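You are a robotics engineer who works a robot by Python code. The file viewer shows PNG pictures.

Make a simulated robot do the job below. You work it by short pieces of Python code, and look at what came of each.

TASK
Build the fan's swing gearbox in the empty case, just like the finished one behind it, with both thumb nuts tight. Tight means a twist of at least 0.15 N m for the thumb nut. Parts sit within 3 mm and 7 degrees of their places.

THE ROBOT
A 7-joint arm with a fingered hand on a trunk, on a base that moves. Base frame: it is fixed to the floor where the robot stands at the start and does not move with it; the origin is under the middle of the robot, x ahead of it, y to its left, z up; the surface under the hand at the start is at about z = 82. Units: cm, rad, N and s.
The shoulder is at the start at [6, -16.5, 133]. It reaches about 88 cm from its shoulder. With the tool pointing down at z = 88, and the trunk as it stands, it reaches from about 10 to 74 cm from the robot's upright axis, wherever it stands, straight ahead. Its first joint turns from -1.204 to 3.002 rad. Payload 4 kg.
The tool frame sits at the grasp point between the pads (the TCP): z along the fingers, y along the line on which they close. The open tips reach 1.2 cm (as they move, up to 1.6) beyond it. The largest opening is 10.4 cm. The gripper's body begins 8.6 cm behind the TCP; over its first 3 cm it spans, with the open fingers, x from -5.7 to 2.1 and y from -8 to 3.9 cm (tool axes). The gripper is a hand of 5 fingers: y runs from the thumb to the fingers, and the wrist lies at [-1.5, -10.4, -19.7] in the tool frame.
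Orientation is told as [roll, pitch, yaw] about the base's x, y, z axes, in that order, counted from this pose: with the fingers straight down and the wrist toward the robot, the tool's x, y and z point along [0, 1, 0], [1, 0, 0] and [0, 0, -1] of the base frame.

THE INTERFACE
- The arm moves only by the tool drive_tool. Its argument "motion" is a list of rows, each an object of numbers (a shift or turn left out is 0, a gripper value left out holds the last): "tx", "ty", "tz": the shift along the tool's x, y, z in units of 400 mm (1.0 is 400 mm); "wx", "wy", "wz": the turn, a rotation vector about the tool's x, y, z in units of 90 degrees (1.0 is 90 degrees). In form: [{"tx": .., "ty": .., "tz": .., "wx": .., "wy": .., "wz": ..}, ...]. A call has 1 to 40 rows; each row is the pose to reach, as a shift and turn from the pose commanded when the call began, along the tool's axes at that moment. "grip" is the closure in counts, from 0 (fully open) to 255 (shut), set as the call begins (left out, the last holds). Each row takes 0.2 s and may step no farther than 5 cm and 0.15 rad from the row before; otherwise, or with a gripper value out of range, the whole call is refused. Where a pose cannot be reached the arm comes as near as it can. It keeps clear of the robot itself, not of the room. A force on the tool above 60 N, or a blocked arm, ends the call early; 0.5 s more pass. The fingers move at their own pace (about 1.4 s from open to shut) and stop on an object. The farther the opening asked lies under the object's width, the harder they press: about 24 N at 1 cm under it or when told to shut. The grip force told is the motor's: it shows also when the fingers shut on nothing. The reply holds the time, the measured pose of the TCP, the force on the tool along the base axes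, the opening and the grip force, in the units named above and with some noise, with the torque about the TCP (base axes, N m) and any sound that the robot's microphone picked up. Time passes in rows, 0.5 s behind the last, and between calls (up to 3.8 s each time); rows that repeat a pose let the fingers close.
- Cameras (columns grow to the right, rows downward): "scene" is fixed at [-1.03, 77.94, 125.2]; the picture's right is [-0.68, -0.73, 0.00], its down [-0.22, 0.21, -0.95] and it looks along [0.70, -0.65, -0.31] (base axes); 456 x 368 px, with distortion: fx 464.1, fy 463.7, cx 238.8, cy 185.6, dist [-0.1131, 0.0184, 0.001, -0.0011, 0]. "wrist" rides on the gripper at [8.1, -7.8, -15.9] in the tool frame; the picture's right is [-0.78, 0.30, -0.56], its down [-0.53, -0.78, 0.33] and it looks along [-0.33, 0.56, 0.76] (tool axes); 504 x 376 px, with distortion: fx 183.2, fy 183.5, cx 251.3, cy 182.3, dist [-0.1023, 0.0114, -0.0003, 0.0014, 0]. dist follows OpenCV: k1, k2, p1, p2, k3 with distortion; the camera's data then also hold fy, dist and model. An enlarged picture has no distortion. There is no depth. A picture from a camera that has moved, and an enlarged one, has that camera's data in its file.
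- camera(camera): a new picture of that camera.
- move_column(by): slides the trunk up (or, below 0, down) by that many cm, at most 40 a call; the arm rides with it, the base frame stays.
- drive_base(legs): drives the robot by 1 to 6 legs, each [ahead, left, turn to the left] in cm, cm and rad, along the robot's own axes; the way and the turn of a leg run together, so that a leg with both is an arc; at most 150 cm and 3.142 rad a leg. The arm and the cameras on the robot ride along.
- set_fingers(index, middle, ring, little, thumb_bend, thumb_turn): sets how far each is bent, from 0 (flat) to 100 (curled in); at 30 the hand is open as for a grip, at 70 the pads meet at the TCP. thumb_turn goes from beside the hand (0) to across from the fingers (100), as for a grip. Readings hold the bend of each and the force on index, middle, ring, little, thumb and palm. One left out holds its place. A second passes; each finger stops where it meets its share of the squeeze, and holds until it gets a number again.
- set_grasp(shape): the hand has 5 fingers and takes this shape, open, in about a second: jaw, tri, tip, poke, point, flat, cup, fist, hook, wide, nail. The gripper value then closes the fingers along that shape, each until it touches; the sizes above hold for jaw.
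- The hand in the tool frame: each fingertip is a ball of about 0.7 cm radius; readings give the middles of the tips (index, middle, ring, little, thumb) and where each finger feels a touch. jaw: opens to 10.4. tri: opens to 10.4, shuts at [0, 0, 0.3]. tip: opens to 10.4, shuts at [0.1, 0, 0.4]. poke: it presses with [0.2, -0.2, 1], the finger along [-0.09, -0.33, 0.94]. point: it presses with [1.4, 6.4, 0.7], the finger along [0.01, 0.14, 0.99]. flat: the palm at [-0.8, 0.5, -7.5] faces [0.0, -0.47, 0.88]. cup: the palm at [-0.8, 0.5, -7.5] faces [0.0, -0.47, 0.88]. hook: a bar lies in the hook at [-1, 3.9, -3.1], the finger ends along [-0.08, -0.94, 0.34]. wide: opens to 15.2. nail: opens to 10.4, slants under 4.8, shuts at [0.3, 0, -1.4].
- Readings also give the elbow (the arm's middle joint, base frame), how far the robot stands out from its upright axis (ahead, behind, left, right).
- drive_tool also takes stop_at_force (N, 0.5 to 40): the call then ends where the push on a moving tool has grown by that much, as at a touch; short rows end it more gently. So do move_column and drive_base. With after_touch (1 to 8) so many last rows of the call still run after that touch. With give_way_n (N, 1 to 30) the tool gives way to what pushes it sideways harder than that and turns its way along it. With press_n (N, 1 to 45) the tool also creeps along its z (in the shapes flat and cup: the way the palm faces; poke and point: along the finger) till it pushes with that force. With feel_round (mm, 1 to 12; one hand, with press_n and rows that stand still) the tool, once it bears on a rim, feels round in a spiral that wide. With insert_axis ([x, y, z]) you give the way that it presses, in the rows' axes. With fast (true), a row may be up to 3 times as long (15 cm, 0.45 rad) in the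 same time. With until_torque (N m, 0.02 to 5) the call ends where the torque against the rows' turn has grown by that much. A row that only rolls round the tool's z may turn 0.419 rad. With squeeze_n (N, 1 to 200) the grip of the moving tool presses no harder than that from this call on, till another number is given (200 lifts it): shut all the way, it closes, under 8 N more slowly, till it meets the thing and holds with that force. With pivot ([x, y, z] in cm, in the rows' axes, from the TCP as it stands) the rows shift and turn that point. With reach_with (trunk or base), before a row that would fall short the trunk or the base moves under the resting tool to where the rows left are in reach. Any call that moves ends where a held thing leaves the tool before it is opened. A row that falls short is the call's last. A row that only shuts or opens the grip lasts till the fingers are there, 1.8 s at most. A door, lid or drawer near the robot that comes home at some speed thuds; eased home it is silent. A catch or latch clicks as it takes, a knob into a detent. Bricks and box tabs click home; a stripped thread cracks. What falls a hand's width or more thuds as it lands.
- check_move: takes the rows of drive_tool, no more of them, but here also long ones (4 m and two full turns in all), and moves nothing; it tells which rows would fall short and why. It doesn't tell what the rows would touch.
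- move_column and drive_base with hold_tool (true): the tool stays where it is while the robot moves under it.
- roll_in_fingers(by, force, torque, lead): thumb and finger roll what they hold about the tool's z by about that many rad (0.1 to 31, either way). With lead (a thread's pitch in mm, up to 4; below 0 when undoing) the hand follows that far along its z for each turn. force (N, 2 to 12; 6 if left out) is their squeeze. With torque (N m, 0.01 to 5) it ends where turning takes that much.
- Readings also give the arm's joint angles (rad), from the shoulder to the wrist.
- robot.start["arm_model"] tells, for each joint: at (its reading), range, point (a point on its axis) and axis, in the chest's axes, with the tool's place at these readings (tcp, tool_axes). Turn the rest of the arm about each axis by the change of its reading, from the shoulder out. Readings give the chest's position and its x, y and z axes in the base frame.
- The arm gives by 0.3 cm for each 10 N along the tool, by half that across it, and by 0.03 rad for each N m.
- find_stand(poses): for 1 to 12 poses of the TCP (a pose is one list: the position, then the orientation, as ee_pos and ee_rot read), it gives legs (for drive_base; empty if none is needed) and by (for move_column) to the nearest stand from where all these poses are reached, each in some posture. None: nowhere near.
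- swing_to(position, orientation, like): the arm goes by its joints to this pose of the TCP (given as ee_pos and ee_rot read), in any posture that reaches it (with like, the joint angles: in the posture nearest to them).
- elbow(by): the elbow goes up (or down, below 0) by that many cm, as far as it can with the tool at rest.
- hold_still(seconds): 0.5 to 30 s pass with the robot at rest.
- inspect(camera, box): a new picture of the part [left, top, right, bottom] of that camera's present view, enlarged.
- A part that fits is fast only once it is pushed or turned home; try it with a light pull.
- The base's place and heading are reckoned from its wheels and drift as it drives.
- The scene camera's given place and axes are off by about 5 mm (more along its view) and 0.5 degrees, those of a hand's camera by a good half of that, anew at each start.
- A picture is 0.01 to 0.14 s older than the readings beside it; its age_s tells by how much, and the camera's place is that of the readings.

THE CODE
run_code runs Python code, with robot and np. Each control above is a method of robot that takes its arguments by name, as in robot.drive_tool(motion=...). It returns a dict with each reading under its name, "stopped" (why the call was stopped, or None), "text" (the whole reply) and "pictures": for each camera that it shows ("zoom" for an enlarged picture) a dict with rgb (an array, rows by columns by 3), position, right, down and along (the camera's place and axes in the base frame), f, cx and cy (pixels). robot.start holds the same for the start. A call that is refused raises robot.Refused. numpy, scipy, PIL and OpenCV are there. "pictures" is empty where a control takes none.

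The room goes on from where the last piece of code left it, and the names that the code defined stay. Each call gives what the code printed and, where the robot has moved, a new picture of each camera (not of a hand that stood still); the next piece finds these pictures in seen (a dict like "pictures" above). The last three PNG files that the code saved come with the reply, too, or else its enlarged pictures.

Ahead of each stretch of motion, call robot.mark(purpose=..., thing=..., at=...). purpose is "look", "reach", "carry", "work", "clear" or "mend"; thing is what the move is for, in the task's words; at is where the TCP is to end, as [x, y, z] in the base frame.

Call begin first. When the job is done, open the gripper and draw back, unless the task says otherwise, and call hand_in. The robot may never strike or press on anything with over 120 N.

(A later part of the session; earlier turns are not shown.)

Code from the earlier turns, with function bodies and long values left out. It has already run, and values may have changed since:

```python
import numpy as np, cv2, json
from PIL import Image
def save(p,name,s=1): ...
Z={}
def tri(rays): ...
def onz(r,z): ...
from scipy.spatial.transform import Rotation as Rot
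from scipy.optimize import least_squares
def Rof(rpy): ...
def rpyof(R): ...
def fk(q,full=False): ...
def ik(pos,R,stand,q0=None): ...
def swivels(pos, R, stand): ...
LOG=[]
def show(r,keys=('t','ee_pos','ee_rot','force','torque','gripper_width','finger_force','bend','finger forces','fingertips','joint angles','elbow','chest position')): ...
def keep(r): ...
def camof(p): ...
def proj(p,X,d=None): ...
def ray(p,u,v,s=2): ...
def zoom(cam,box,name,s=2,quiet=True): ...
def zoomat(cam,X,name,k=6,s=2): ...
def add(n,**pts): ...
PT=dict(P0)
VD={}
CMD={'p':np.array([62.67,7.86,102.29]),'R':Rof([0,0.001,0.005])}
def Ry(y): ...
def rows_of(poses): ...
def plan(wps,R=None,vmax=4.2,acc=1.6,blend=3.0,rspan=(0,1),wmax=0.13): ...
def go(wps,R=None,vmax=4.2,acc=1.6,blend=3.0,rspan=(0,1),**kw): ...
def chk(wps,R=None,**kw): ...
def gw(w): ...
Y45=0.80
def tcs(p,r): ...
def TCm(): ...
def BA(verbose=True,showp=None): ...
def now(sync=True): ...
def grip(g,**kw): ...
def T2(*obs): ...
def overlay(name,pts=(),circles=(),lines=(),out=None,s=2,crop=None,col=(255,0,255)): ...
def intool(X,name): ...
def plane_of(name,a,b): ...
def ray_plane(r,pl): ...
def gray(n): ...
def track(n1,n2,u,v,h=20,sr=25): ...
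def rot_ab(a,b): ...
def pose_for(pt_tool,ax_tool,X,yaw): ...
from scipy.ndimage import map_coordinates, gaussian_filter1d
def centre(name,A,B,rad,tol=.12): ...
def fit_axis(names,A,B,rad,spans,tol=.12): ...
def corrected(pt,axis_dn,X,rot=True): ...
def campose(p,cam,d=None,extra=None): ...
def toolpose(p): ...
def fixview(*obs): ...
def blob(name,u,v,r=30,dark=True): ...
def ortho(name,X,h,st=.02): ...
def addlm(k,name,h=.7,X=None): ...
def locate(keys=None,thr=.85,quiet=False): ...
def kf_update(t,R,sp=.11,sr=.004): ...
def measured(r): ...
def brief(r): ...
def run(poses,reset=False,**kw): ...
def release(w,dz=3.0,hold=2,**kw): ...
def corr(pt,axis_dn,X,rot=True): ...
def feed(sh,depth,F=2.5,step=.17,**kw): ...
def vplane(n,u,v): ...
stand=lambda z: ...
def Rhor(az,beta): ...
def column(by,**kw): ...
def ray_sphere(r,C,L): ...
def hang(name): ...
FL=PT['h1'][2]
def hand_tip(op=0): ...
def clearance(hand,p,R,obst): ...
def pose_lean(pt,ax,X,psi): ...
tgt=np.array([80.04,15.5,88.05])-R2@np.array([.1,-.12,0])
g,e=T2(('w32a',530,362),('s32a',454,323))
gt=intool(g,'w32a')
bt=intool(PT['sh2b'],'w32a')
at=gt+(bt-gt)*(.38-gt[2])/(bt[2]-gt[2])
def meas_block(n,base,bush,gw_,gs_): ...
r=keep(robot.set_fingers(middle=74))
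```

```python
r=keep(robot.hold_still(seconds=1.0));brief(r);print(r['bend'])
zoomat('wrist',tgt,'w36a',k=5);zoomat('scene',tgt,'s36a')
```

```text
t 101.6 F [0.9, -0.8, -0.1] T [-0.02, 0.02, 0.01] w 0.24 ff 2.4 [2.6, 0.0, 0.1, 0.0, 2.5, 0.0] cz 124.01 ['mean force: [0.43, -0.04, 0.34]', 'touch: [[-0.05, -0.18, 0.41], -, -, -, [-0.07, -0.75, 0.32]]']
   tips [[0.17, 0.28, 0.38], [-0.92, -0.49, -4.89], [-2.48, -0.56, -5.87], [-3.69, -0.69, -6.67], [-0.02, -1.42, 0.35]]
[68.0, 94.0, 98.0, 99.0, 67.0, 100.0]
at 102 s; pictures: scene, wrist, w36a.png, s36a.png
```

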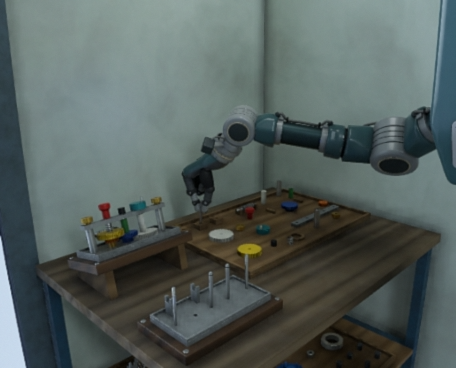

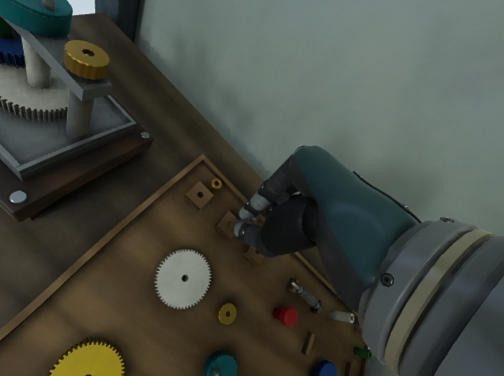

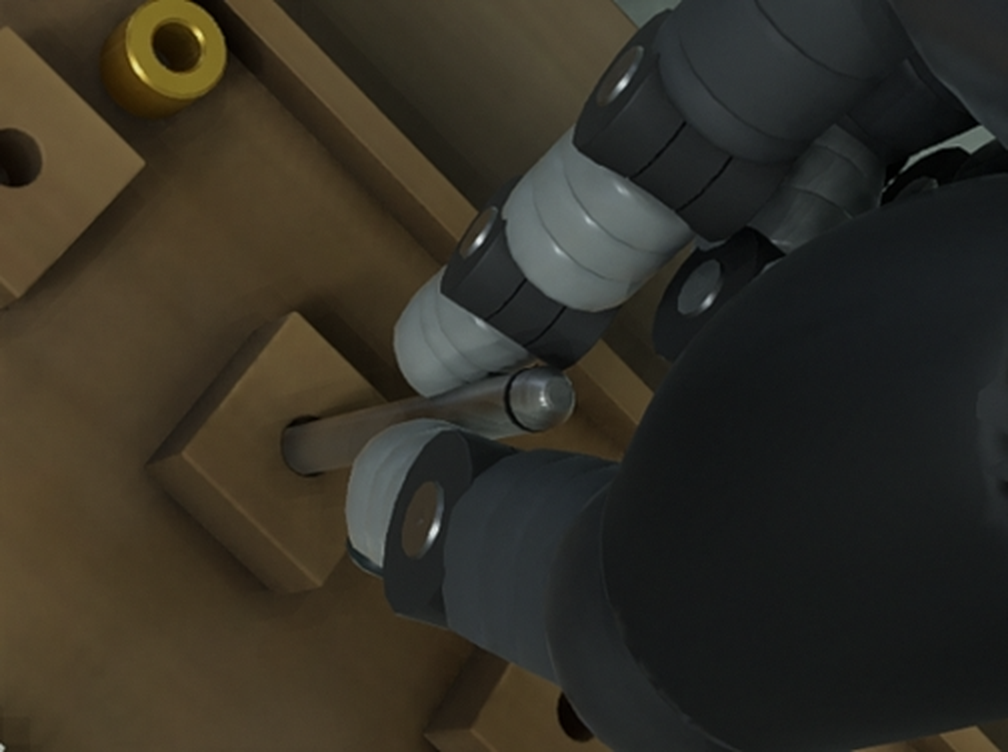

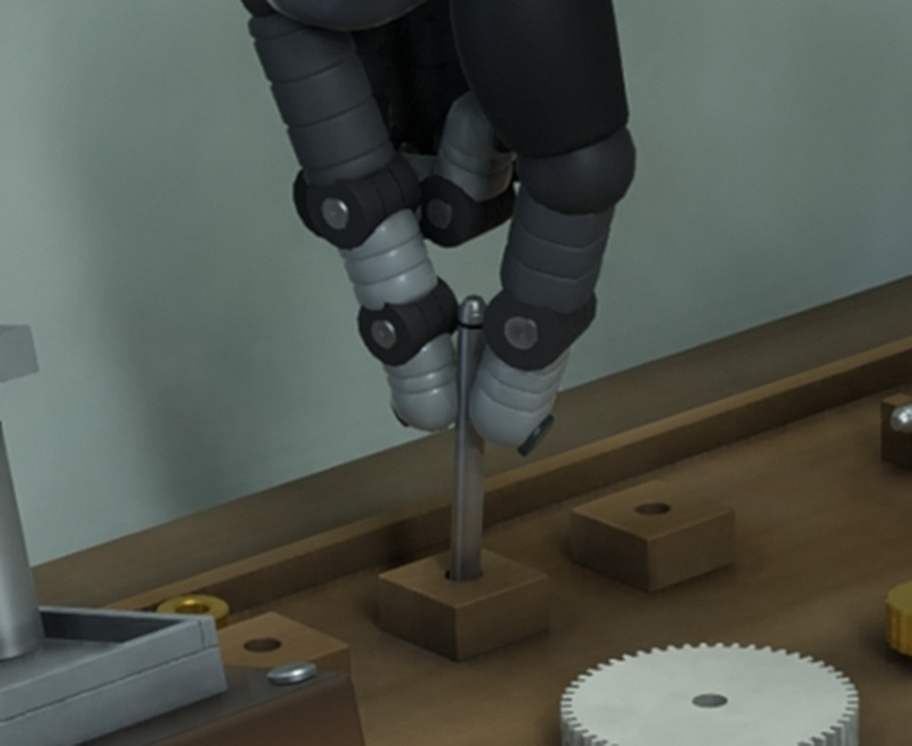

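```python
at=meas_block('36a',(306,446),(176,48),(530,401),(470,324))
g,e=T2(('w36a',530,401),('s36a',470,324));u=(g-PT['sh2b']);u/=np.linalg.norm(u);print(u)
robot.mark(purpose='carry',thing='shaft',at=[49.6,40.5,89.2])
r=go([CMD['p']+u*2.0],vmax=.7,acc=.35)
zoomat('wrist',CMD['p']-[0,0,1],'w37a',k=5);zoomat('scene',CMD['p']-[0,0,1.5],'s37a')
```

```text
view 45 [0.0337, 0.0056, 0.0536, 0.0001, -0.0015, 0.0] res [0.1, 0.4, 0.1, -0.6]
[79.512 15.506 89.37 ] [0.034 0.034] [-0.031 -0.597 -1.157] [-0.205 -0.101  4.191] [-0.081 -0.454  0.38 ]
[-0.098  0.001  0.995]
aim [79.78 15.63 90.19] [0.  0.  0.3] | meas [79.91 15.62 90.05] [0.002 0.002 0.302] | cmd [79.81 15.63 90.14]
   t 103.1 F [-0.2, -0.2, 0.0] T [-0.02, 0.0, -0.01] w 0.24 ff 2.5 [2.5, 0.0, 0.0, 0.0, 2.6, 0.0] cz 124.01 ['touch: [[0.01, -0.27, 0.41], -, -, -, [-0.1, -0.83, 0.27]]']
   tips [[0.17, 0.28, 0.38], [-0.92, -0.49, -4.89], [-2.48, -0.56, -5.87], [-3.69, -0.69, -6.67], [-0.02, -1.42, 0.35]]
at 103 s; pictures: scene, wrist, w37a.png, s37a.png
```

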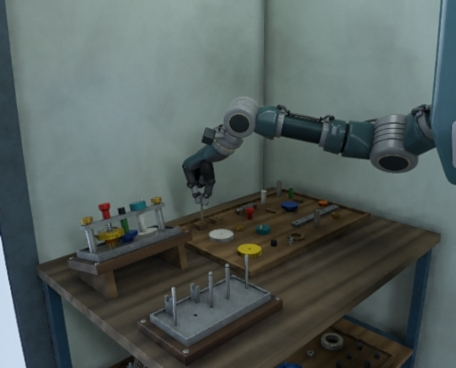

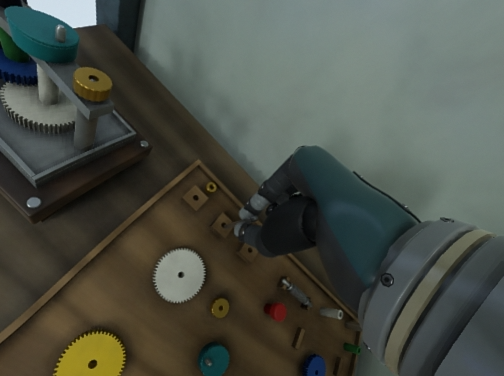

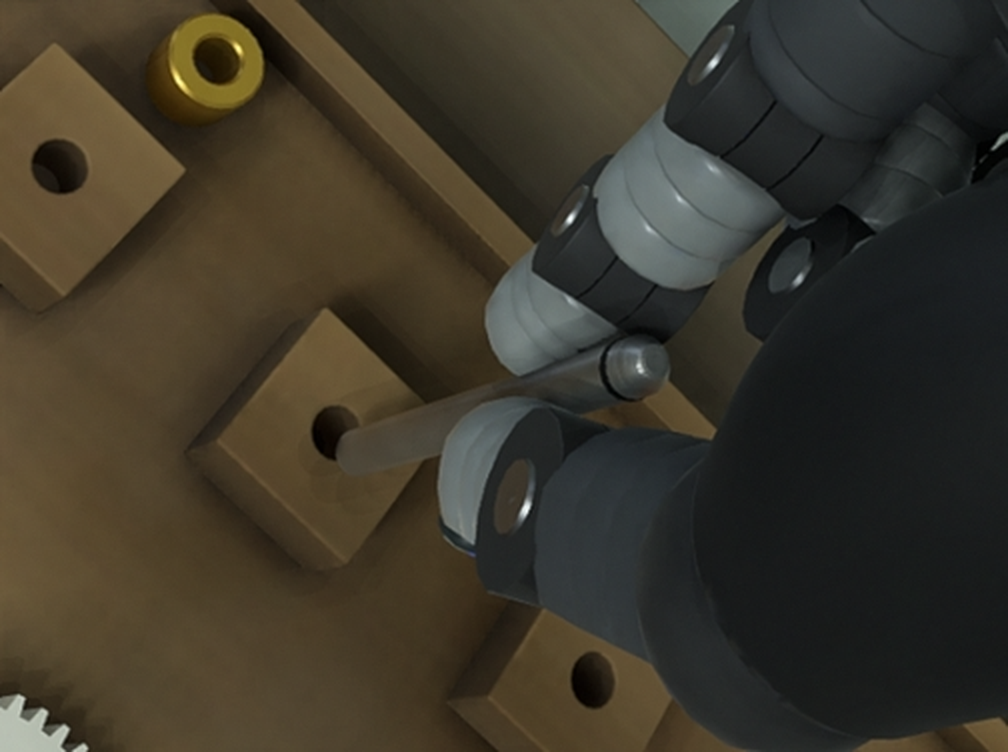

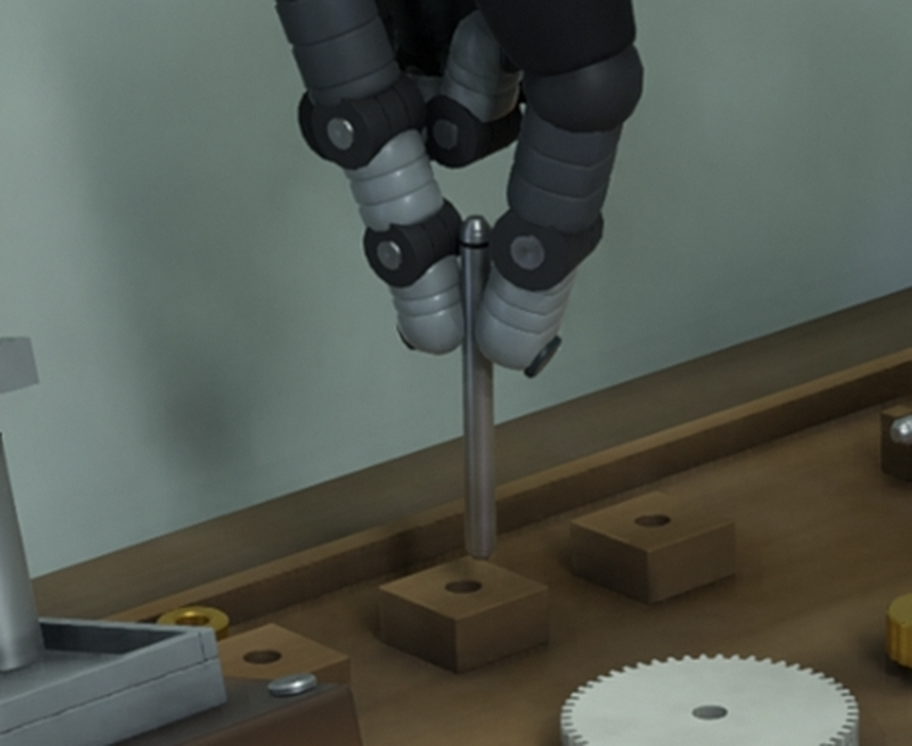

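```python
fixview(('w37a','sh1b',60,166),('w37a','bush',217,59),('w37a','sh3b',593,680))
g,e=T2(('w37a',626,371),('s37a',475,243));gt=intool(g,'w37a');print(g,e,gt)
b,e=T2(('w37a',357,452),('s37a',481,546));bt=intool(b,'w37a');print(b,e,bt)
ax=(bt-gt)/np.linalg.norm(bt-gt);at=gt+(bt-gt)*(.38-gt[2])/(bt[2]-gt[2]);print(ax,at)
assert abs(at[0]+.08)<.08
pt=gt+ax*6.58
tp,R=pose_for(pt,ax,PT['h1']+[0,0,1.2],Y45);print(tp,rpyof(R))
r=go([CMD['p']+[-.5,0,4],[64,22,96.5],[54,36,97.3],tp+[0,0,5.6],tp],R,blend=[2,8,5,2.5])
t,Rm=locate(['screwNL','screwNR','screwFL','h1'])
zoomat('wrist',PT['h1']+[0,0,3.5],'w38a',k=5.5);zoomat('scene',PT['h1']+[0,0,4],'s38a',k=5.5)
```

```text
view 46 [-0.0105, 0.0467, -0.0587, 0.0023, 0.0009, -0.0006] res [0.4, 0.0, 0.0, -0.1, -0.7, 0.0]
[79.405 15.432 91.273] [0.009 0.009] [-0.054 -0.533 -1.189]
[79.641 15.346 84.933] [0.012 0.012] [-0.229 -0.322  5.15 ]
[-0.028  0.033  0.999] [-0.097 -0.481  0.38 ]
[49.732 40.795 91.161] [0.028 0.033 0.8  ]
aim [49.73 40.8  91.16] [0.028 0.033 0.8  ] | meas [49.82 40.66 91.1 ] [0.028 0.03  0.798] | cmd [49.76 40.76 91.13]
   t 106.6 F [0.7, 0.1, 0.1] T [0.02, 0.03, -0.01] w 0.22 ff 2.5 [2.4, 0.0, 0.1, 0.0, 2.5, 0.0] cz 123.92 ['touch: [[0.03, -0.13, 0.42], -, -, -, [-0.04, -0.7, 0.33]]']
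   tips [[0.17, 0.28, 0.38], [-0.92, -0.49, -4.89], [-2.48, -0.56, -5.87], [-3.69, -0.69, -6.67], [-0.02, -1.42, 0.35]]
  used ['screwNL', 'screwNR', 'screwFL', 'h1'] view 47 [-0.0941, 0.0925, 0.0436, 0.0005, 0.0024, 0.0018] res [-0.4, 0.3, 0.0, 0.4, -0.1, 0.4, 0.2, -1.2]
  tool [49.728 40.732 91.13 ] [0.029 0.03  0.799]
at 107 s; pictures: scene, wrist, w38a.png, s38a.png
```

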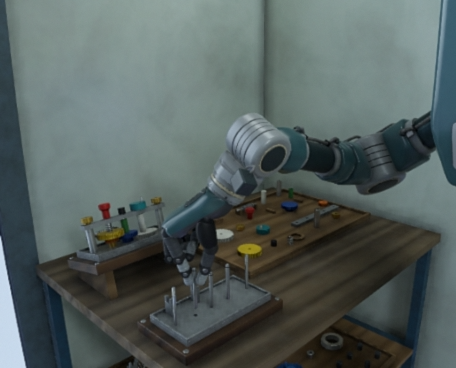

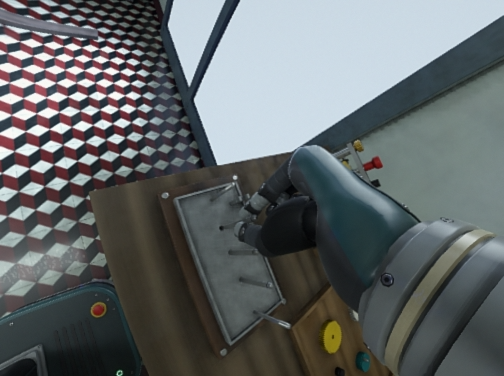

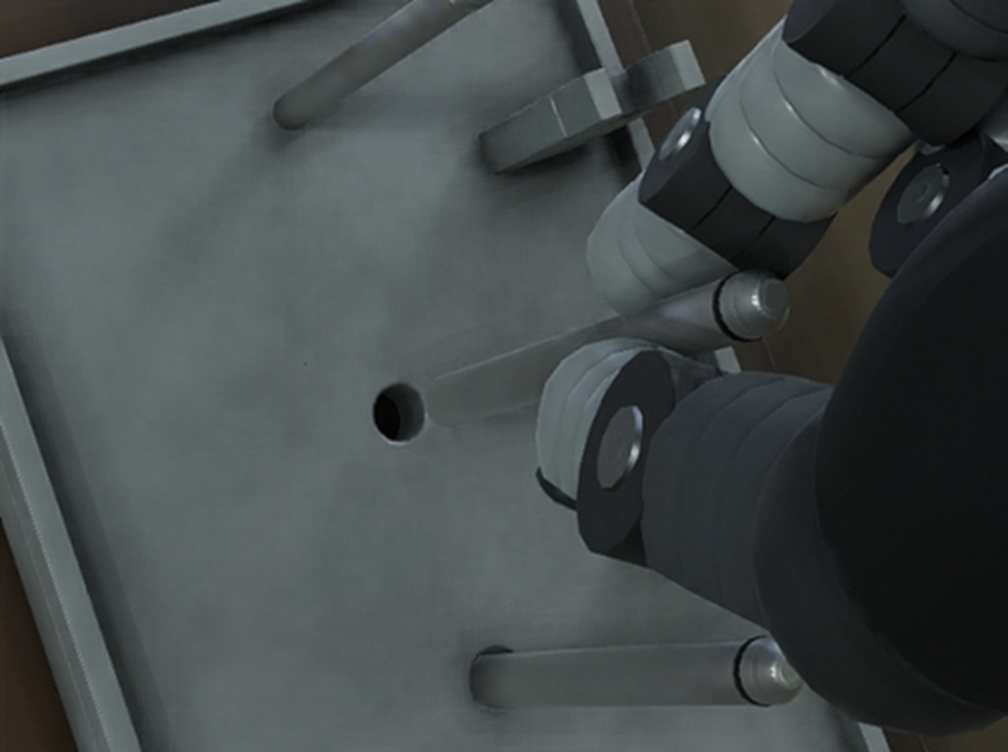

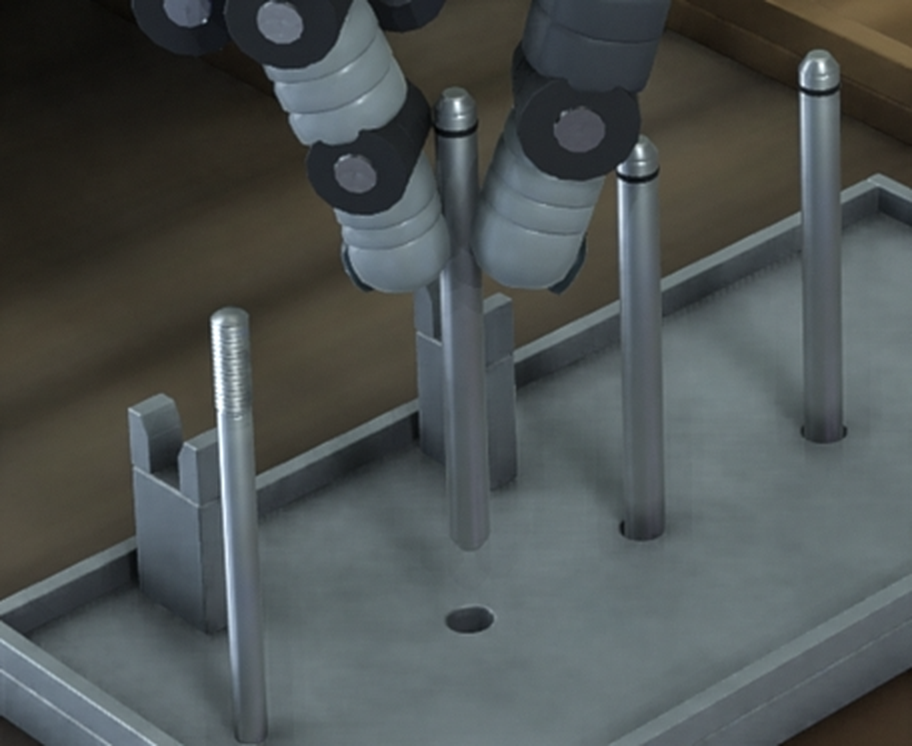

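```python
g,e=T2(('w38a',740,308),('s38a',457,129));print(g,e,intool(g,'w38a'))
b,e=T2(('w38a',448,401),('s38a',470,535));print(b,e,intool(b,'w38a'))
print('h2 groove',T2(('w38a',757,672),('s38a',638,175)),PT['h2'])
sh=(PT['h1']-b)*[1,1,0];print(sh);assert np.linalg.norm(sh)<.3
p0=CMD['p'].copy();R=CMD['R']
ps=[(p0+sh*.6-[0,0,.25],R),(p0+sh-[0,0,.6],R),(p0+sh-[0,0,.9],R)]+[(p0+sh-[0,0,z],R) for z in np.arange(1.08,2.6,.17)]
r=run(ps,stop_at_force=2.0)
zoomat('wrist',PT['h1']+[0,0,3.5],'w39a',k=5.5);zoomat('scene',PT['h1']+[0,0,4],'s39a',k=5.5)
overlay('s39a',pts=[PT['h1']+[0,0,5.77],PT['h2']+[0,0,5.77],PT['h3']+[0,0,5.77]])
```

```text
[49.415 40.326 92.329] [0.016 0.016] [-0.025 -0.546 -1.185]
[49.469 40.315 85.913] [0.016 0.016] [-0.257 -0.32   5.223]
h2 groove (array([49.587, 37.017, 90.331]), array([0.001, 0.001])) [49.615 37.078 84.584]
[-0.019  0.066 -0.   ]
aim [49.74 40.82 88.69] [0.027 0.033 0.8  ] | meas [49.69 40.88 88.77] [0.028 0.03  0.798] | cmd [49.69 40.88 88.77]
   t 109.8 F [0.4, -0.7, -0.5] T [-0.01, 0.01, -0.01] w 0.0 ff 0.0 [0.0, 0.0, 0.0, 0.1, 0.0, 0.0] cz 123.92 ['stopped in row 12: the held thing left the tool; the commanded pose is now the measured one']
   tips [[0.16, 0.07, 0.3], [-0.89, -0.35, -4.81], [-2.48, -0.56, -5.87], [-3.69, -0.69, -6.67], [0.01, -1.26, 0.3]]
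at 110 s; pictures: scene, wrist, w39a.png, s39a.png
```

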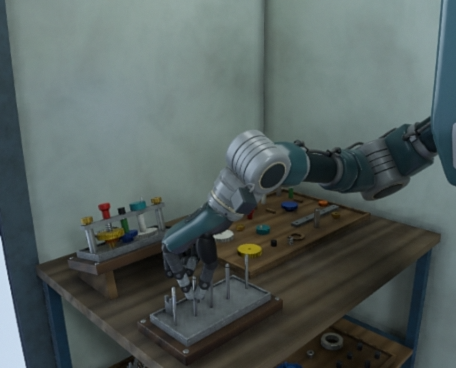

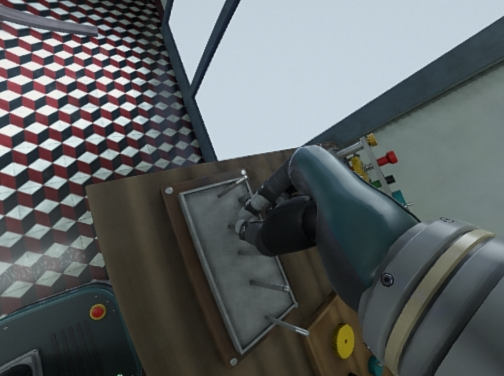

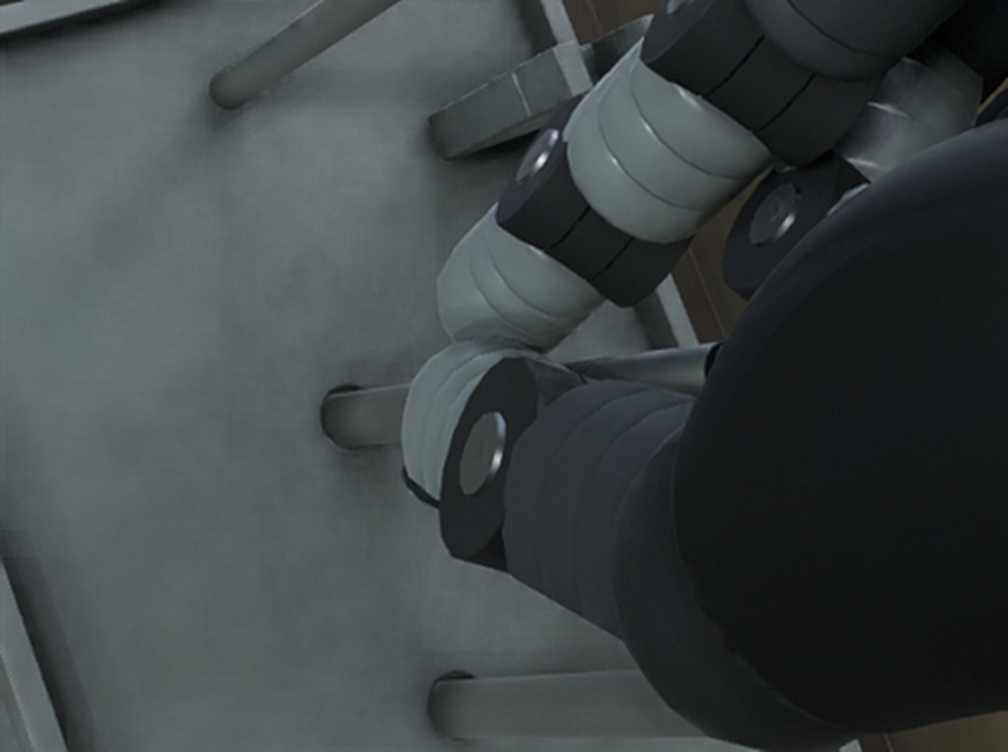

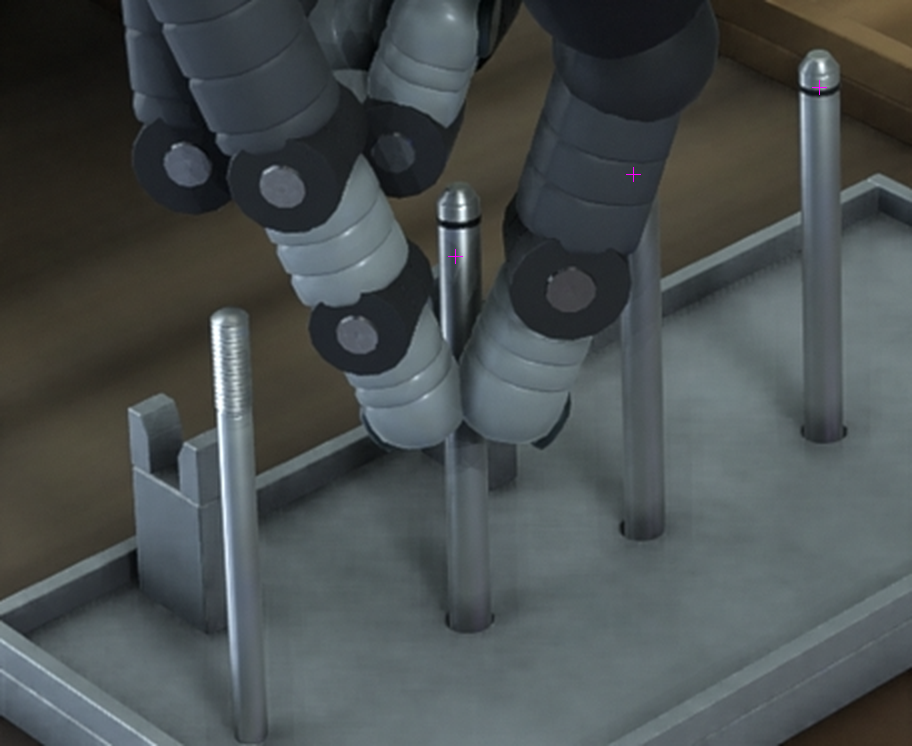

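```python
robot.mark(purpose='clear',thing='shaft',at=(CMD['p']+[0,0,5]).tolist())
r=go([CMD['p']+[-.25,.25,2],CMD['p']+[-.2,.1,5]],vmax=2,acc=1,blend=1)
locate(['screwNL','screwNR','screwFL'])
zoomat('wrist',PT['h2']+[0,0,4],'w40a',k=3.6);zoomat('scene',PT['h2']+[0,0,4],'s40a',k=5)
def topview(name,c,h,out,st=.012):
    p=Z[name];g=np.arange(-h,h,st);YY,XX=np.meshgrid(-g,-g)
    P=proj(p,np.c_[c[0]+XX.ravel(),c[1]+YY.ravel(),np.full(XX.size,c[2])])-.5
    im=np.stack([map_coordinates(np.asarray(p['rgb'])[...,k].astype(float),[P[:,1],P[:,0]],order=1).reshape(XX.shape) for k in range(3)],-1)
    im=np.ascontiguousarray(np.clip(im*1.4,0,255).astype(np.uint8))
    for v in range(int(np.ceil(c[0]-h)),int(c[0]+h)+1):
        j=int((c[0]+h-v)/st);cv2.line(im,(0,j),(len(g),j),(0,255,255),1);cv2.putText(im,'x%d'%v,(2,j-2),0,.45,(255,255,255))
    for v in range(int(np.ceil(c[1]-h)),int(c[1]+h)+1):
        j=int((c[1]+h-v)/st);cv2.line(im,(j,0),(j,len(g)),(0,255,255),1);cv2.putText(im,'y%d'%v,(j+2,12),0,.45,(255,255,255))
    Image.fromarray(im).save(out+'.png')
topview('w19b',[82,20.5,83.8],4,'top_bush')
print('floor',T2(('s25b',441,710),('w37a',297,569)),T2(('s25b',256,635),('w37a',187,453)))
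```

```text
aim [49.49 40.98 93.77] [0.027 0.033 0.8  ] | meas [49.59 40.99 93.75] [0.029 0.03  0.799] | cmd [49.54 40.99 93.76]
   t 112.1 F [-0.2, 0.4, -0.3] T [0.0, 0.0, 0.01] w 0.0 ff 0.1 [0.1, 0.0, 0.0, 0.1, 0.0, 0.0] cz 123.92 []
   tips [[0.16, 0.07, 0.3], [-0.9, -0.37, -4.24], [-2.48, -0.56, -5.87], [-3.69, -0.69, -6.67], [0.01, -1.26, 0.3]]
  used ['screwNL', 'screwNR', 'screwFL'] view 49 [-0.0471, -0.0418, 0.0181, -0.0007, 0.0002, 0.0009] res [-0.2, 0.7, -0.1, 0.0, 0.3, -0.7]
  tool [49.535 40.924 93.781] [0.028 0.031 0.799]
floor (array([79.618, 14.939, 82.161]), array([0.879, 0.879])) (array([79.1  , 17.311, 83.58 ]), array([0.763, 0.763]))
at 112 s; pictures: scene, wrist, w40a.png, s40a.png, top_bush.png
```

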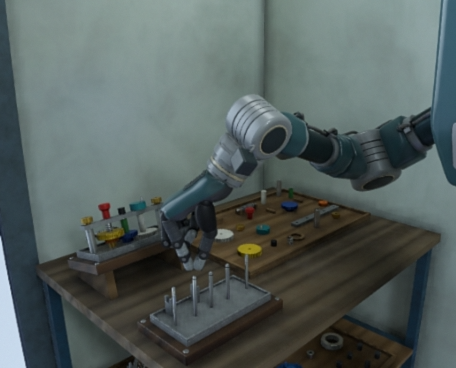

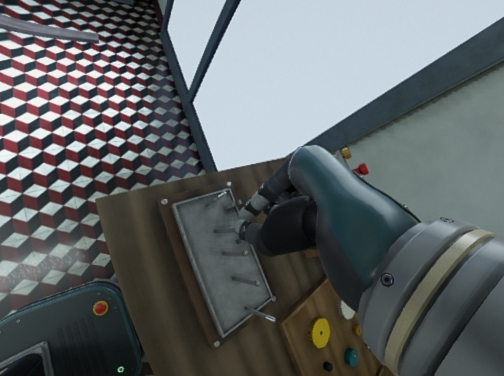

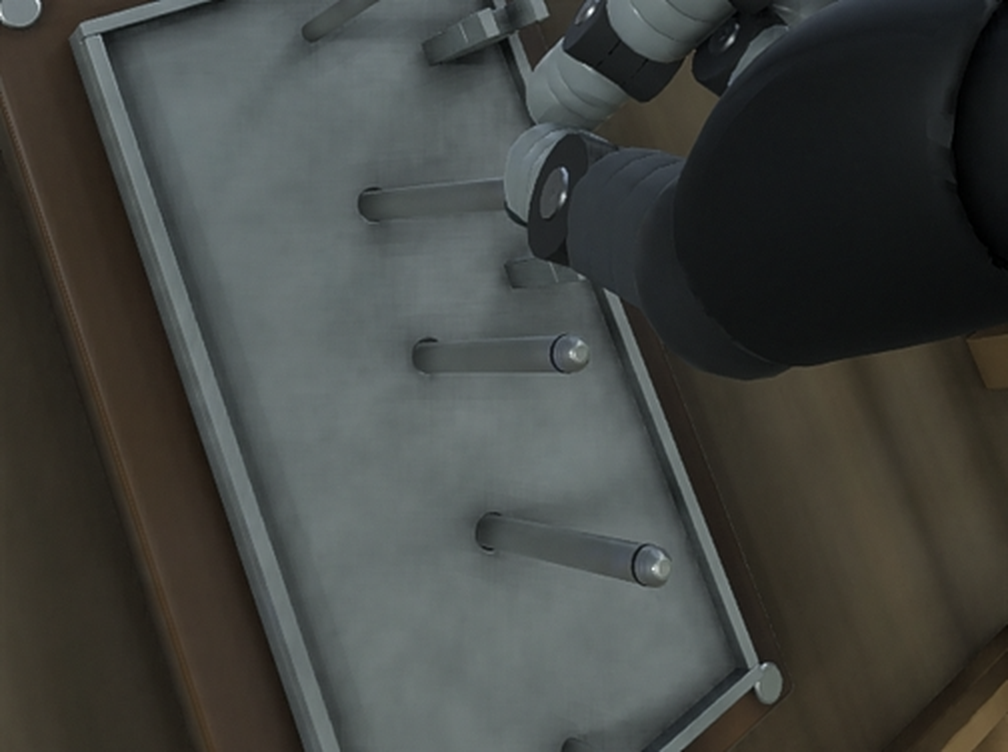

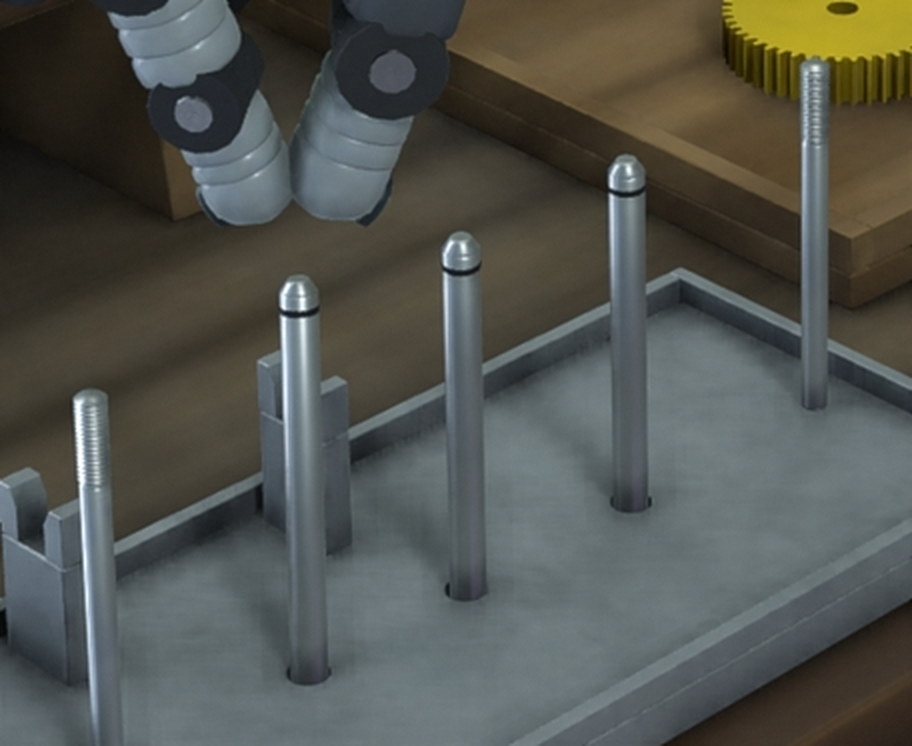

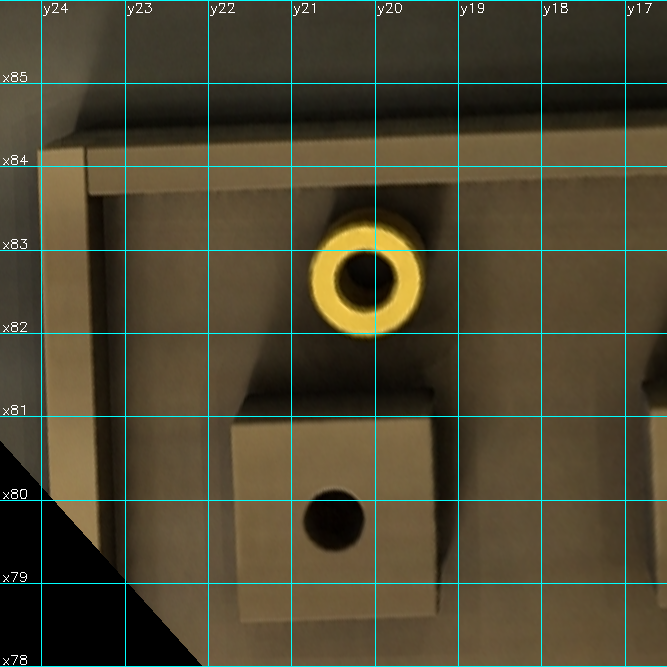

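```python
def on_vertical(r,xy):
    o,d=r;t=((np.array(xy[:2])-o[:2])@d[:2])/(d[:2]@d[:2]);return o+d*t
c=onz(ray(Z['s25b'],441,578),84.02);print('block corner',c,'floor',on_vertical(ray(Z['s25b'],441,710),c))
c=onz(ray(Z['s25b'],657,498),84.02);print('floor',on_vertical(ray(Z['s25b'],661,636),c))
for k,uv in(('h1',(299,312)),('h2',(461,268)),('h3',(627,190))): print(k,onz(ray(Z['s40a'],*uv),FL+5.76)-PT[k])
TF=82.83
for k in ['white','yellow','blue','orange','bush','nut1','nut2','black','wsl','gsl','spA','spB','b1']: print(k,PT[k].round(2),round(PT[k][2]-TF,2))
def cyl(c,r,z0,z1): return [([c[0],c[1],z0],r),([c[0],c[1],z1],r)]
overlay('s_tray_a',circles=cyl(PT['white'],2.65,TF,PT['white'][2])+cyl(PT['nut1'],1.0,TF+.45,PT['nut1'][2])+cyl(PT['bush'],.7,TF,PT['bush'][2]),out='o1.png')
overlay('s_tray_b',circles=cyl(PT['blue'],2.1,TF+.9,PT['blue'][2])+cyl(PT['blue'],1.0,TF,TF+.9)+cyl(PT['wsl'],.62,TF,PT['wsl'][2])+cyl(PT['gsl'],.62,TF,PT['gsl'][2])+cyl(PT['spA'],.68,TF,PT['spA'][2]),out='o2.png')
overlay('w37a',circles=cyl(PT['bush'],.7,TF,PT['bush'][2]),out='o3.png',crop=(0,0,500,376))
```

```text
block corner [78.78  16.639 84.02 ] floor [78.799 16.665 82.878]
floor [78.925 14.3   82.808]
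h1 [ 0.756 -0.628  5.76 ]
h2 [-0.021 -0.051  5.761]
h3 [-0.008  0.014  5.759]
white [72.52 15.55 83.73] 0.9
yellow [62.39 16.44 83.82] 0.99
blue [73.52 -8.57 84.63] 1.8
orange [ 70.04 -18.25  83.77] 0.94
bush [82.67 20.13 83.82] 0.99
nut1 [72.6   9.61 84.15] 1.32
nut2 [ 61.97 -13.01  84.15] 1.32
black [61.49 10.05 84.  ] 1.17
wsl [81.94 -7.57 86.47] 3.64
gsl [ 80.14 -16.61  85.55] 2.72
spA [ 83.58 -15.42  87.42] 4.59
spB [61.6  -4.85 87.42] 4.59
b1 [65.54 -2.33 83.65] 0.82
at 112 s; pictures: o1.png, o2.png, o3.png
```

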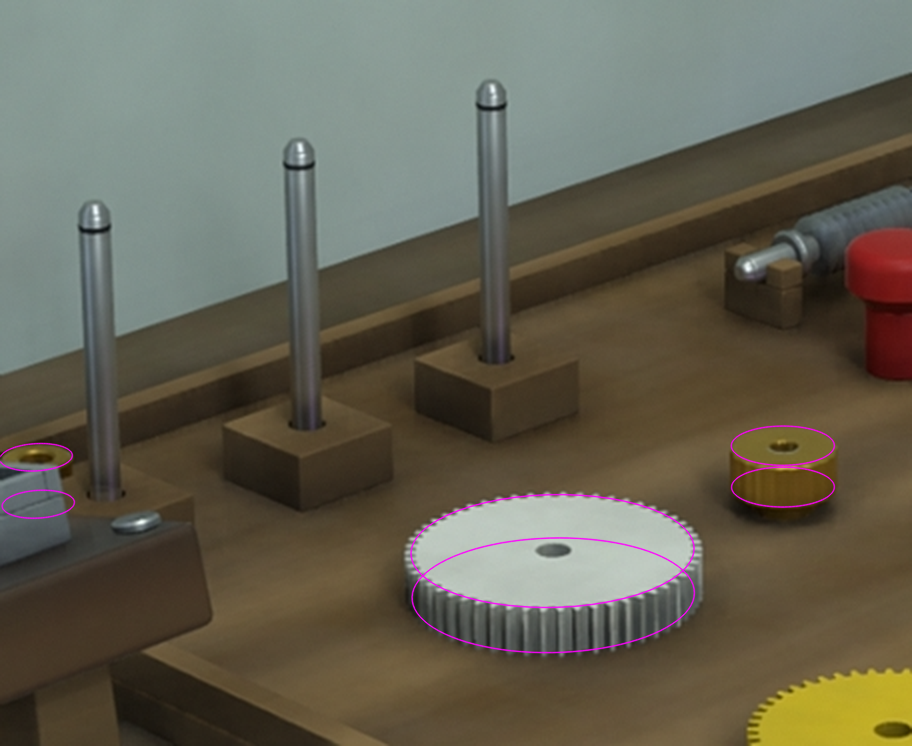

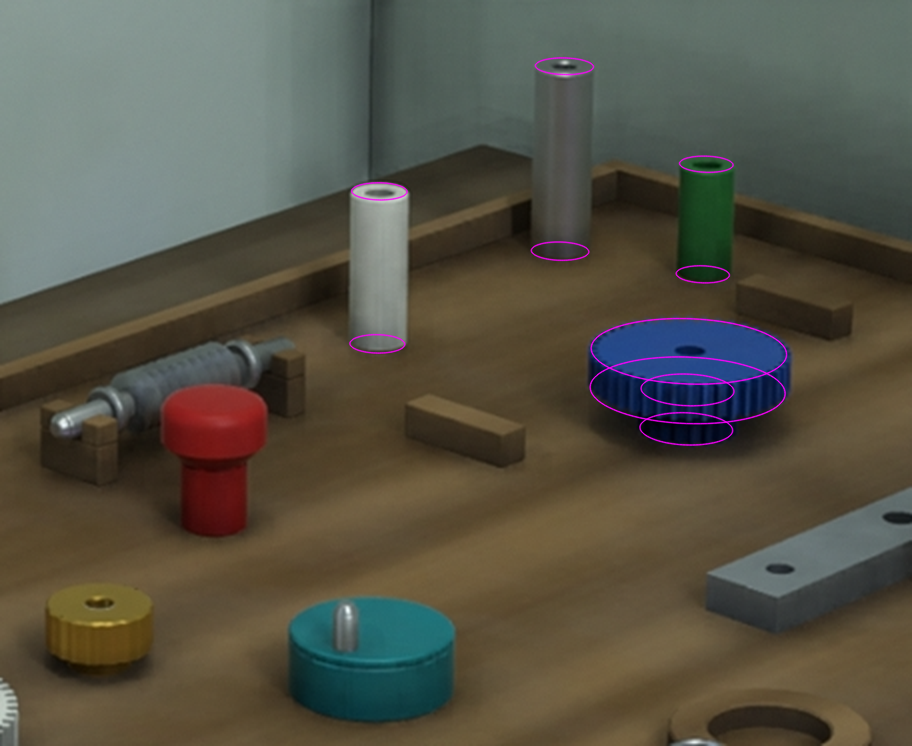

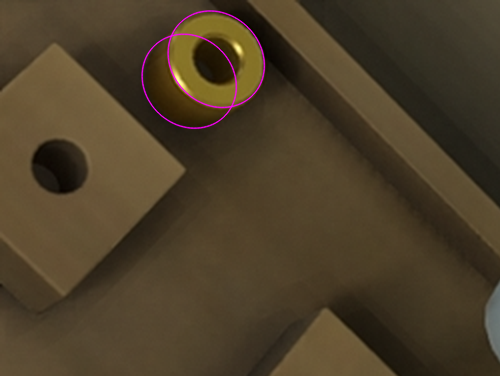

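```python
def Rlean(psi,lam):  # lam>0: wrist leans toward tool +x
    return Ry(psi)@Rot.from_rotvec([0,-lam,0]).as_matrix()
Rb=Rlean(1.36,.19);print(Rb@[-1.5,-10.4,-19.7])
OFFB=np.array([.04,-.08,.35]);bc=np.array([*PT['bush'][:2],TF+.8]);tgt=bc-Rb@OFFB;print(tgt,swivels(tgt,Rb,stand(114)),swivels(tgt+[0,0,11.6],Rb,stand(124)))
robot.mark(purpose='reach',thing='brass bush',at=tgt.tolist())
wps=[[53,35,96.5],[66,19,97],tgt+[0,0,11.6]]
chk(wps,Rb,blend=[4,8])
r=go(wps,Rb,blend=[4,8],grip=gw(2.3),squeeze_n=8)
r=column(-10);print(r['joint angles'],r['elbow'])
zoomat('wrist',bc,'w41a',k=4);zoomat('scene',bc+[0,0,1],'s41a')
```

```text
[-4.374 -9.7   19.629]
[82.661 20.209 83.981] (np.float64(63.0), [1.32, 1.24, 1.13]) (np.float64(62.8), [1.35, 1.27, 1.16])
every row is in reach
fingertips at the last pose, as now bent (base frame): [[82.5, 20.2, 95.2], [82.6, 19.7, 99.8], [83.8, 19.2, 101.8], [84.8, 18.9, 102.7], [82.5, 18.9, 95.2]]
aim [82.66 20.21 95.58] [-0.19  0.    1.36] | meas [82.57 20.02 95.62] [-0.194 -0.002  1.355] | cmd [82.61 20.12 95.61]
   t 115.7 F [0.4, -0.8, -0.4] T [-0.02, -0.01, 0.01] w 2.0 ff 0.1 [0.1, 0.1, 0.0, 0.1, 0.0, 0.1] cz 123.91 []
   tips [[-0.02, 1.81, 0.42], [-0.89, -0.33, -4.72], [-2.47, -0.55, -5.61], [-3.58, -0.74, -6.21], [0.03, -1.9, 0.3]]
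meas [82.56 20.08 85.72] cmd [82.59 20.1  85.65] None
   t 117.5 F [-0.5, 0.2, 0.8] T [-0.04, -0.01, -0.02] w 2.0 ff 0.0 [0.0, 0.0, 0.0, 0.0, 0.1, 0.1] cz 113.99 []
   tips [[-0.02, 1.81, 0.42], [-0.89, -0.33, -4.72], [-2.47, -0.55, -5.61], [-3.58, -0.74, -6.21], [0.03, -1.9, 0.3]]
[1.234, 0.168, -1.044, 0.817, 1.391, -1.096, -0.958] [49.32, -4.46, 103.92]
at 117 s; pictures: scene, wrist, w41a.png, s41a.png
```

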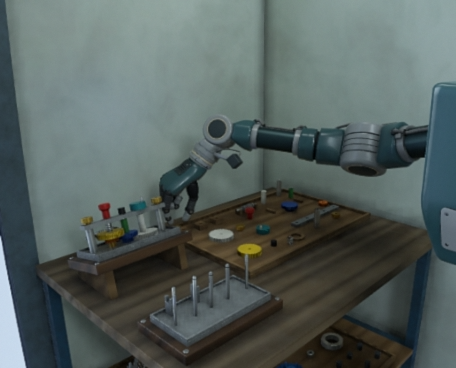

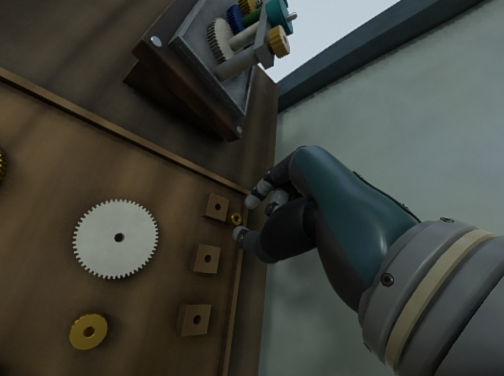

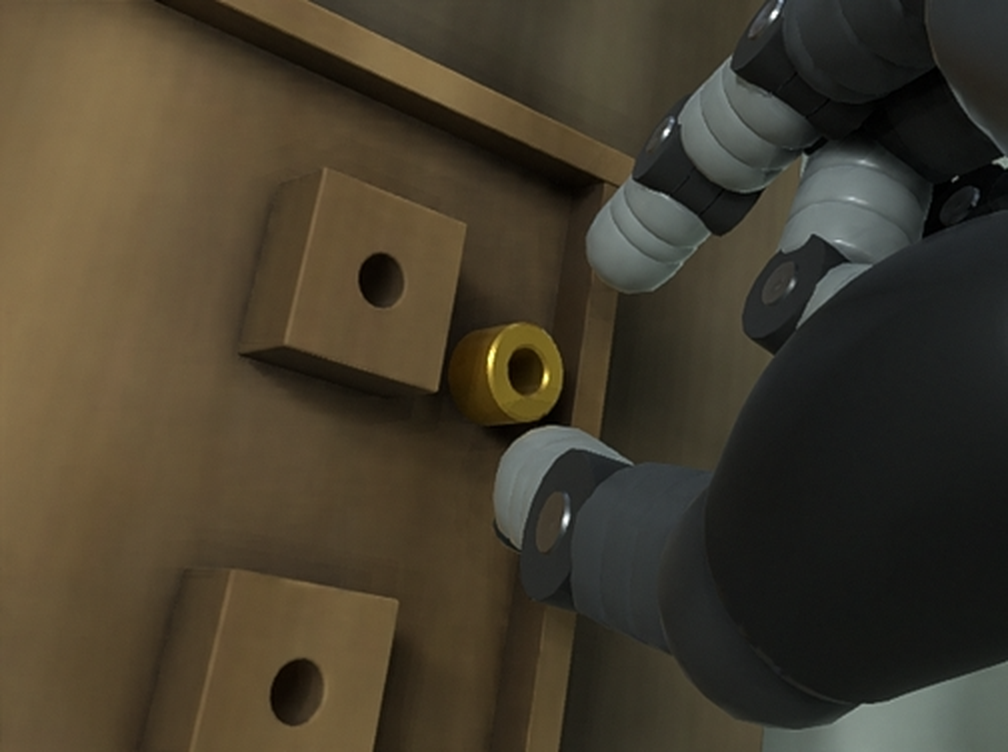

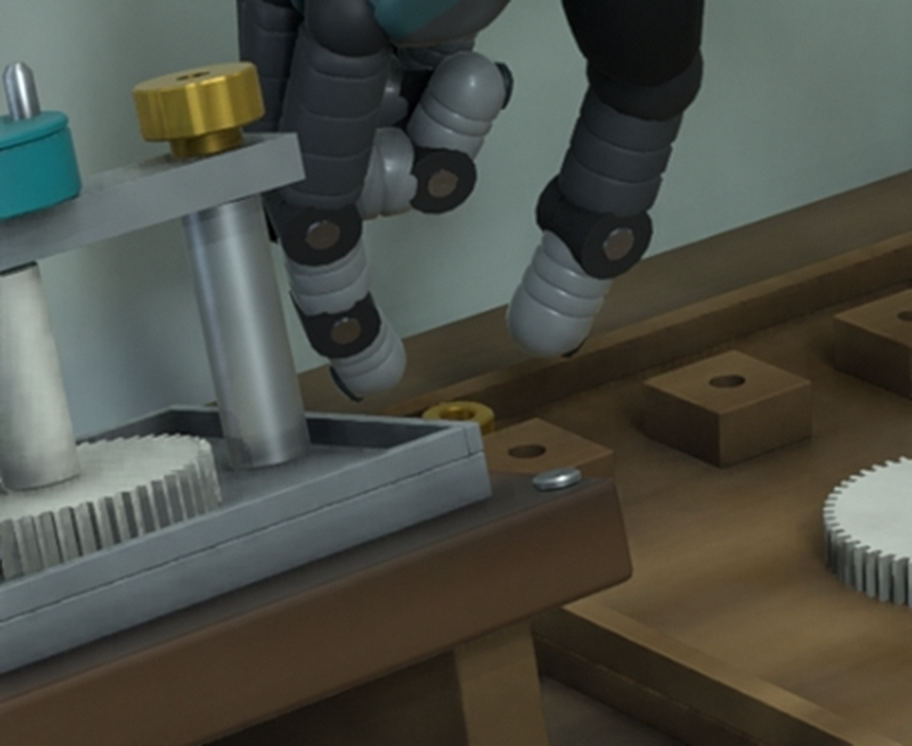

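```python
HOLER={'sh1b':.36,'sh2b':.36,'sh3b':.36,'white':.34,'yellow':.34,'blue':.34,'orange':.34,'b1':.3,'b2':.35,'b4':.35,'b5':.3}
def hole_fit(name,X,rad,sr=.3):
    """centre of a dark round hole on the level of X, found in a top view"""
    st=.02;h=rad+sr+.15;g=cv2.GaussianBlur(ortho(name,X,h,st),(0,0),1.0);n=g.shape[0];m=(n-1)/2
    yy,xx=np.mgrid[-30:31,-30:31]*st;rr=np.hypot(xx,yy);k=int((rad+.12)/st);sl=slice(30-k,31+k)
    ker=(np.exp(-((rr-rad-.05)/.035)**2)-np.exp(-((rr-rad+.05)/.035)**2)*(rad+.05)/(rad-.05))[sl,sl].astype(np.float32);ker-=ker.mean()
    c=cv2.matchTemplate(g,ker,cv2.TM_CCOEFF_NORMED);y,x=np.unravel_index(c.argmax(),c.shape);q=float(c.max());cc=np.array([x+k,y+k],float)
    for it in range(3):
        a=np.linspace(0,2*np.pi,48,endpoint=False);s=np.arange(rad-.09,rad+.09,.005)/st;D=np.c_[np.cos(a),np.sin(a)]
        P=cc+s[None,:,None]*D[:,None,:];pr=np.gradient(map_coordinates(g,[P[...,1],P[...,0]],order=1),axis=1);re=s[pr.argmax(1)]
        f=least_squares(lambda z:D@z[:2]+z[2]-re,[0,0,rad/st],loss='soft_l1',f_scale=.5);cc=cc+f.x[:2]
    return np.array([X[0]+(cc[0]-m)*st,X[1]+(cc[1]-m)*st,X[2]]),f.x[2]*st,q,np.std(f.fun)*st
def anchor(keys,extra=()):
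    full=dict(robot.camera(camera='wrist')['pictures']['wrist']);full['cam']='wrist';obs=list(extra);VD.pop(len(LOG),None)
    for k in keys:
        o,R=campose(full,'wrist');c=(PT[k]-o)@R
        if c[2]<=0 or np.linalg.norm(c[:2]/c[2])>1.7: continue
        u,v=proj(full,PT[k])
        if not(8<u<496 and 8<v<368): continue
        n='lm_'+k;zoomat('wrist',PT[k],n,k=6,s=0);X,rad,q,e=hole_fit(n,PT[k],HOLER[k]);ok=q>.35 and e<.022 and abs(rad-HOLER[k])<.04
        print('  ',k,(X-PT[k])[:2].round(2),round(rad,3),round(q,2),round(e,3),ok)
        if ok: obs.append((n,k,*(2*proj(Z[n],X))))
    if obs: fixview(*obs)
    full['view']=len(LOG);t,R=toolpose(full);print('  tool',t.round(3),rpyof(R).round(4),'cmd',CMD['p'].round(3));return t,R
t,R=anchor(['sh1b','sh2b','sh3b','white'],extra=[('w41a','bush',528,371)])
d=(bc-R@OFFB)-t;print(d)
p0=CMD['p'].copy();Rc=CMD['R'];lat=d*[1,1,0]
ps=[(p0+lat*.7+[0,0,-.3],Rc),(p0+lat+[0,0,-.8],Rc),(p0+lat+[0,0,d[2]+.4],Rc)]+[(p0+lat+[0,0,d[2]+z],Rc) for z in (.25,.12,0,-.1,-.2)]
r=run(ps,stop_at_force=1.8)
t,R=anchor(['sh1b','sh2b','sh3b','white']);print(R.T@(bc-t))
zoomat('wrist',bc,'w42a',k=5);zoomat('scene',bc+[0,0,1],'s42a',k=9)
```

```text
sh1b [ 0.15 -0.05] 0.357 0.52 0.005 True
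   sh2b [ 0.15 -0.06] 0.356 0.52 0.005 True
   sh3b [ 0.16 -0.06] 0.353 0.52 0.005 True
   white [ 0.16 -0.04] 0.334 0.54 0.004 True
view 51 [-0.132, 0.0161, 0.0203, 0.0016, 0.0017, 0.0014] res [-0.4, -0.2, 1.0, 1.2, 0.9, -0.9, -0.3, -0.7, -1.2, 0.3]
  tool [82.503 20.18  85.773] [-0.19  -0.004  1.356] cmd [82.592 20.098 85.653]
[ 0.158  0.028 -1.792]
aim [82.75 20.13 83.66] [-0.191 -0.001  1.359] | meas [82.74 20.15 84.12] [-0.194 -0.003  1.355] | cmd [82.75 20.13 84.12]
   t 119.4 F [0.4, -0.7, 0.5] T [0.04, 0.03, 0.02] w 2.39 ff 0.1 [0.3, 0.1, 0.0, 0.0, 0.0, 0.0] cz 113.99 ['touch: [[-0.56, 2.3, 0.71], -, -, -, -]', "stopped in row 7: the force on the tool changed by as much as was asked; the commanded pose now lies on the row's line, as far along as the tool got"]
   tips [[-0.07, 1.88, 0.42], [-0.89, -0.33, -4.72], [-2.47, -0.55, -5.61], [-3.58, -0.74, -6.21], [0.03, -1.9, 0.3]]
   sh1b [ 0.09 -0.02] 0.357 0.52 0.005 True
   sh2b [ 0.1  -0.05] 0.358 0.54 0.004 True
   sh3b [ 0.11 -0.07] 0.355 0.53 0.006 True
   white [ 0.07 -0.03] 0.334 0.54 0.004 True
view 52 [-0.0449, 0.0049, -0.0545, 0.002, 0.0009, 0.0012] res [0.8, 1.0, 0.6, -1.4, -0.8, -0.4, -0.6, 0.7]
  tool [82.632 20.189 84.104] [-0.192 -0.004  1.356] cmd [82.75  20.125 84.119]
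[ 0.041 -0.056  0.475]
at 119 s; pictures: scene, wrist, w42a.png, s42a.png
```

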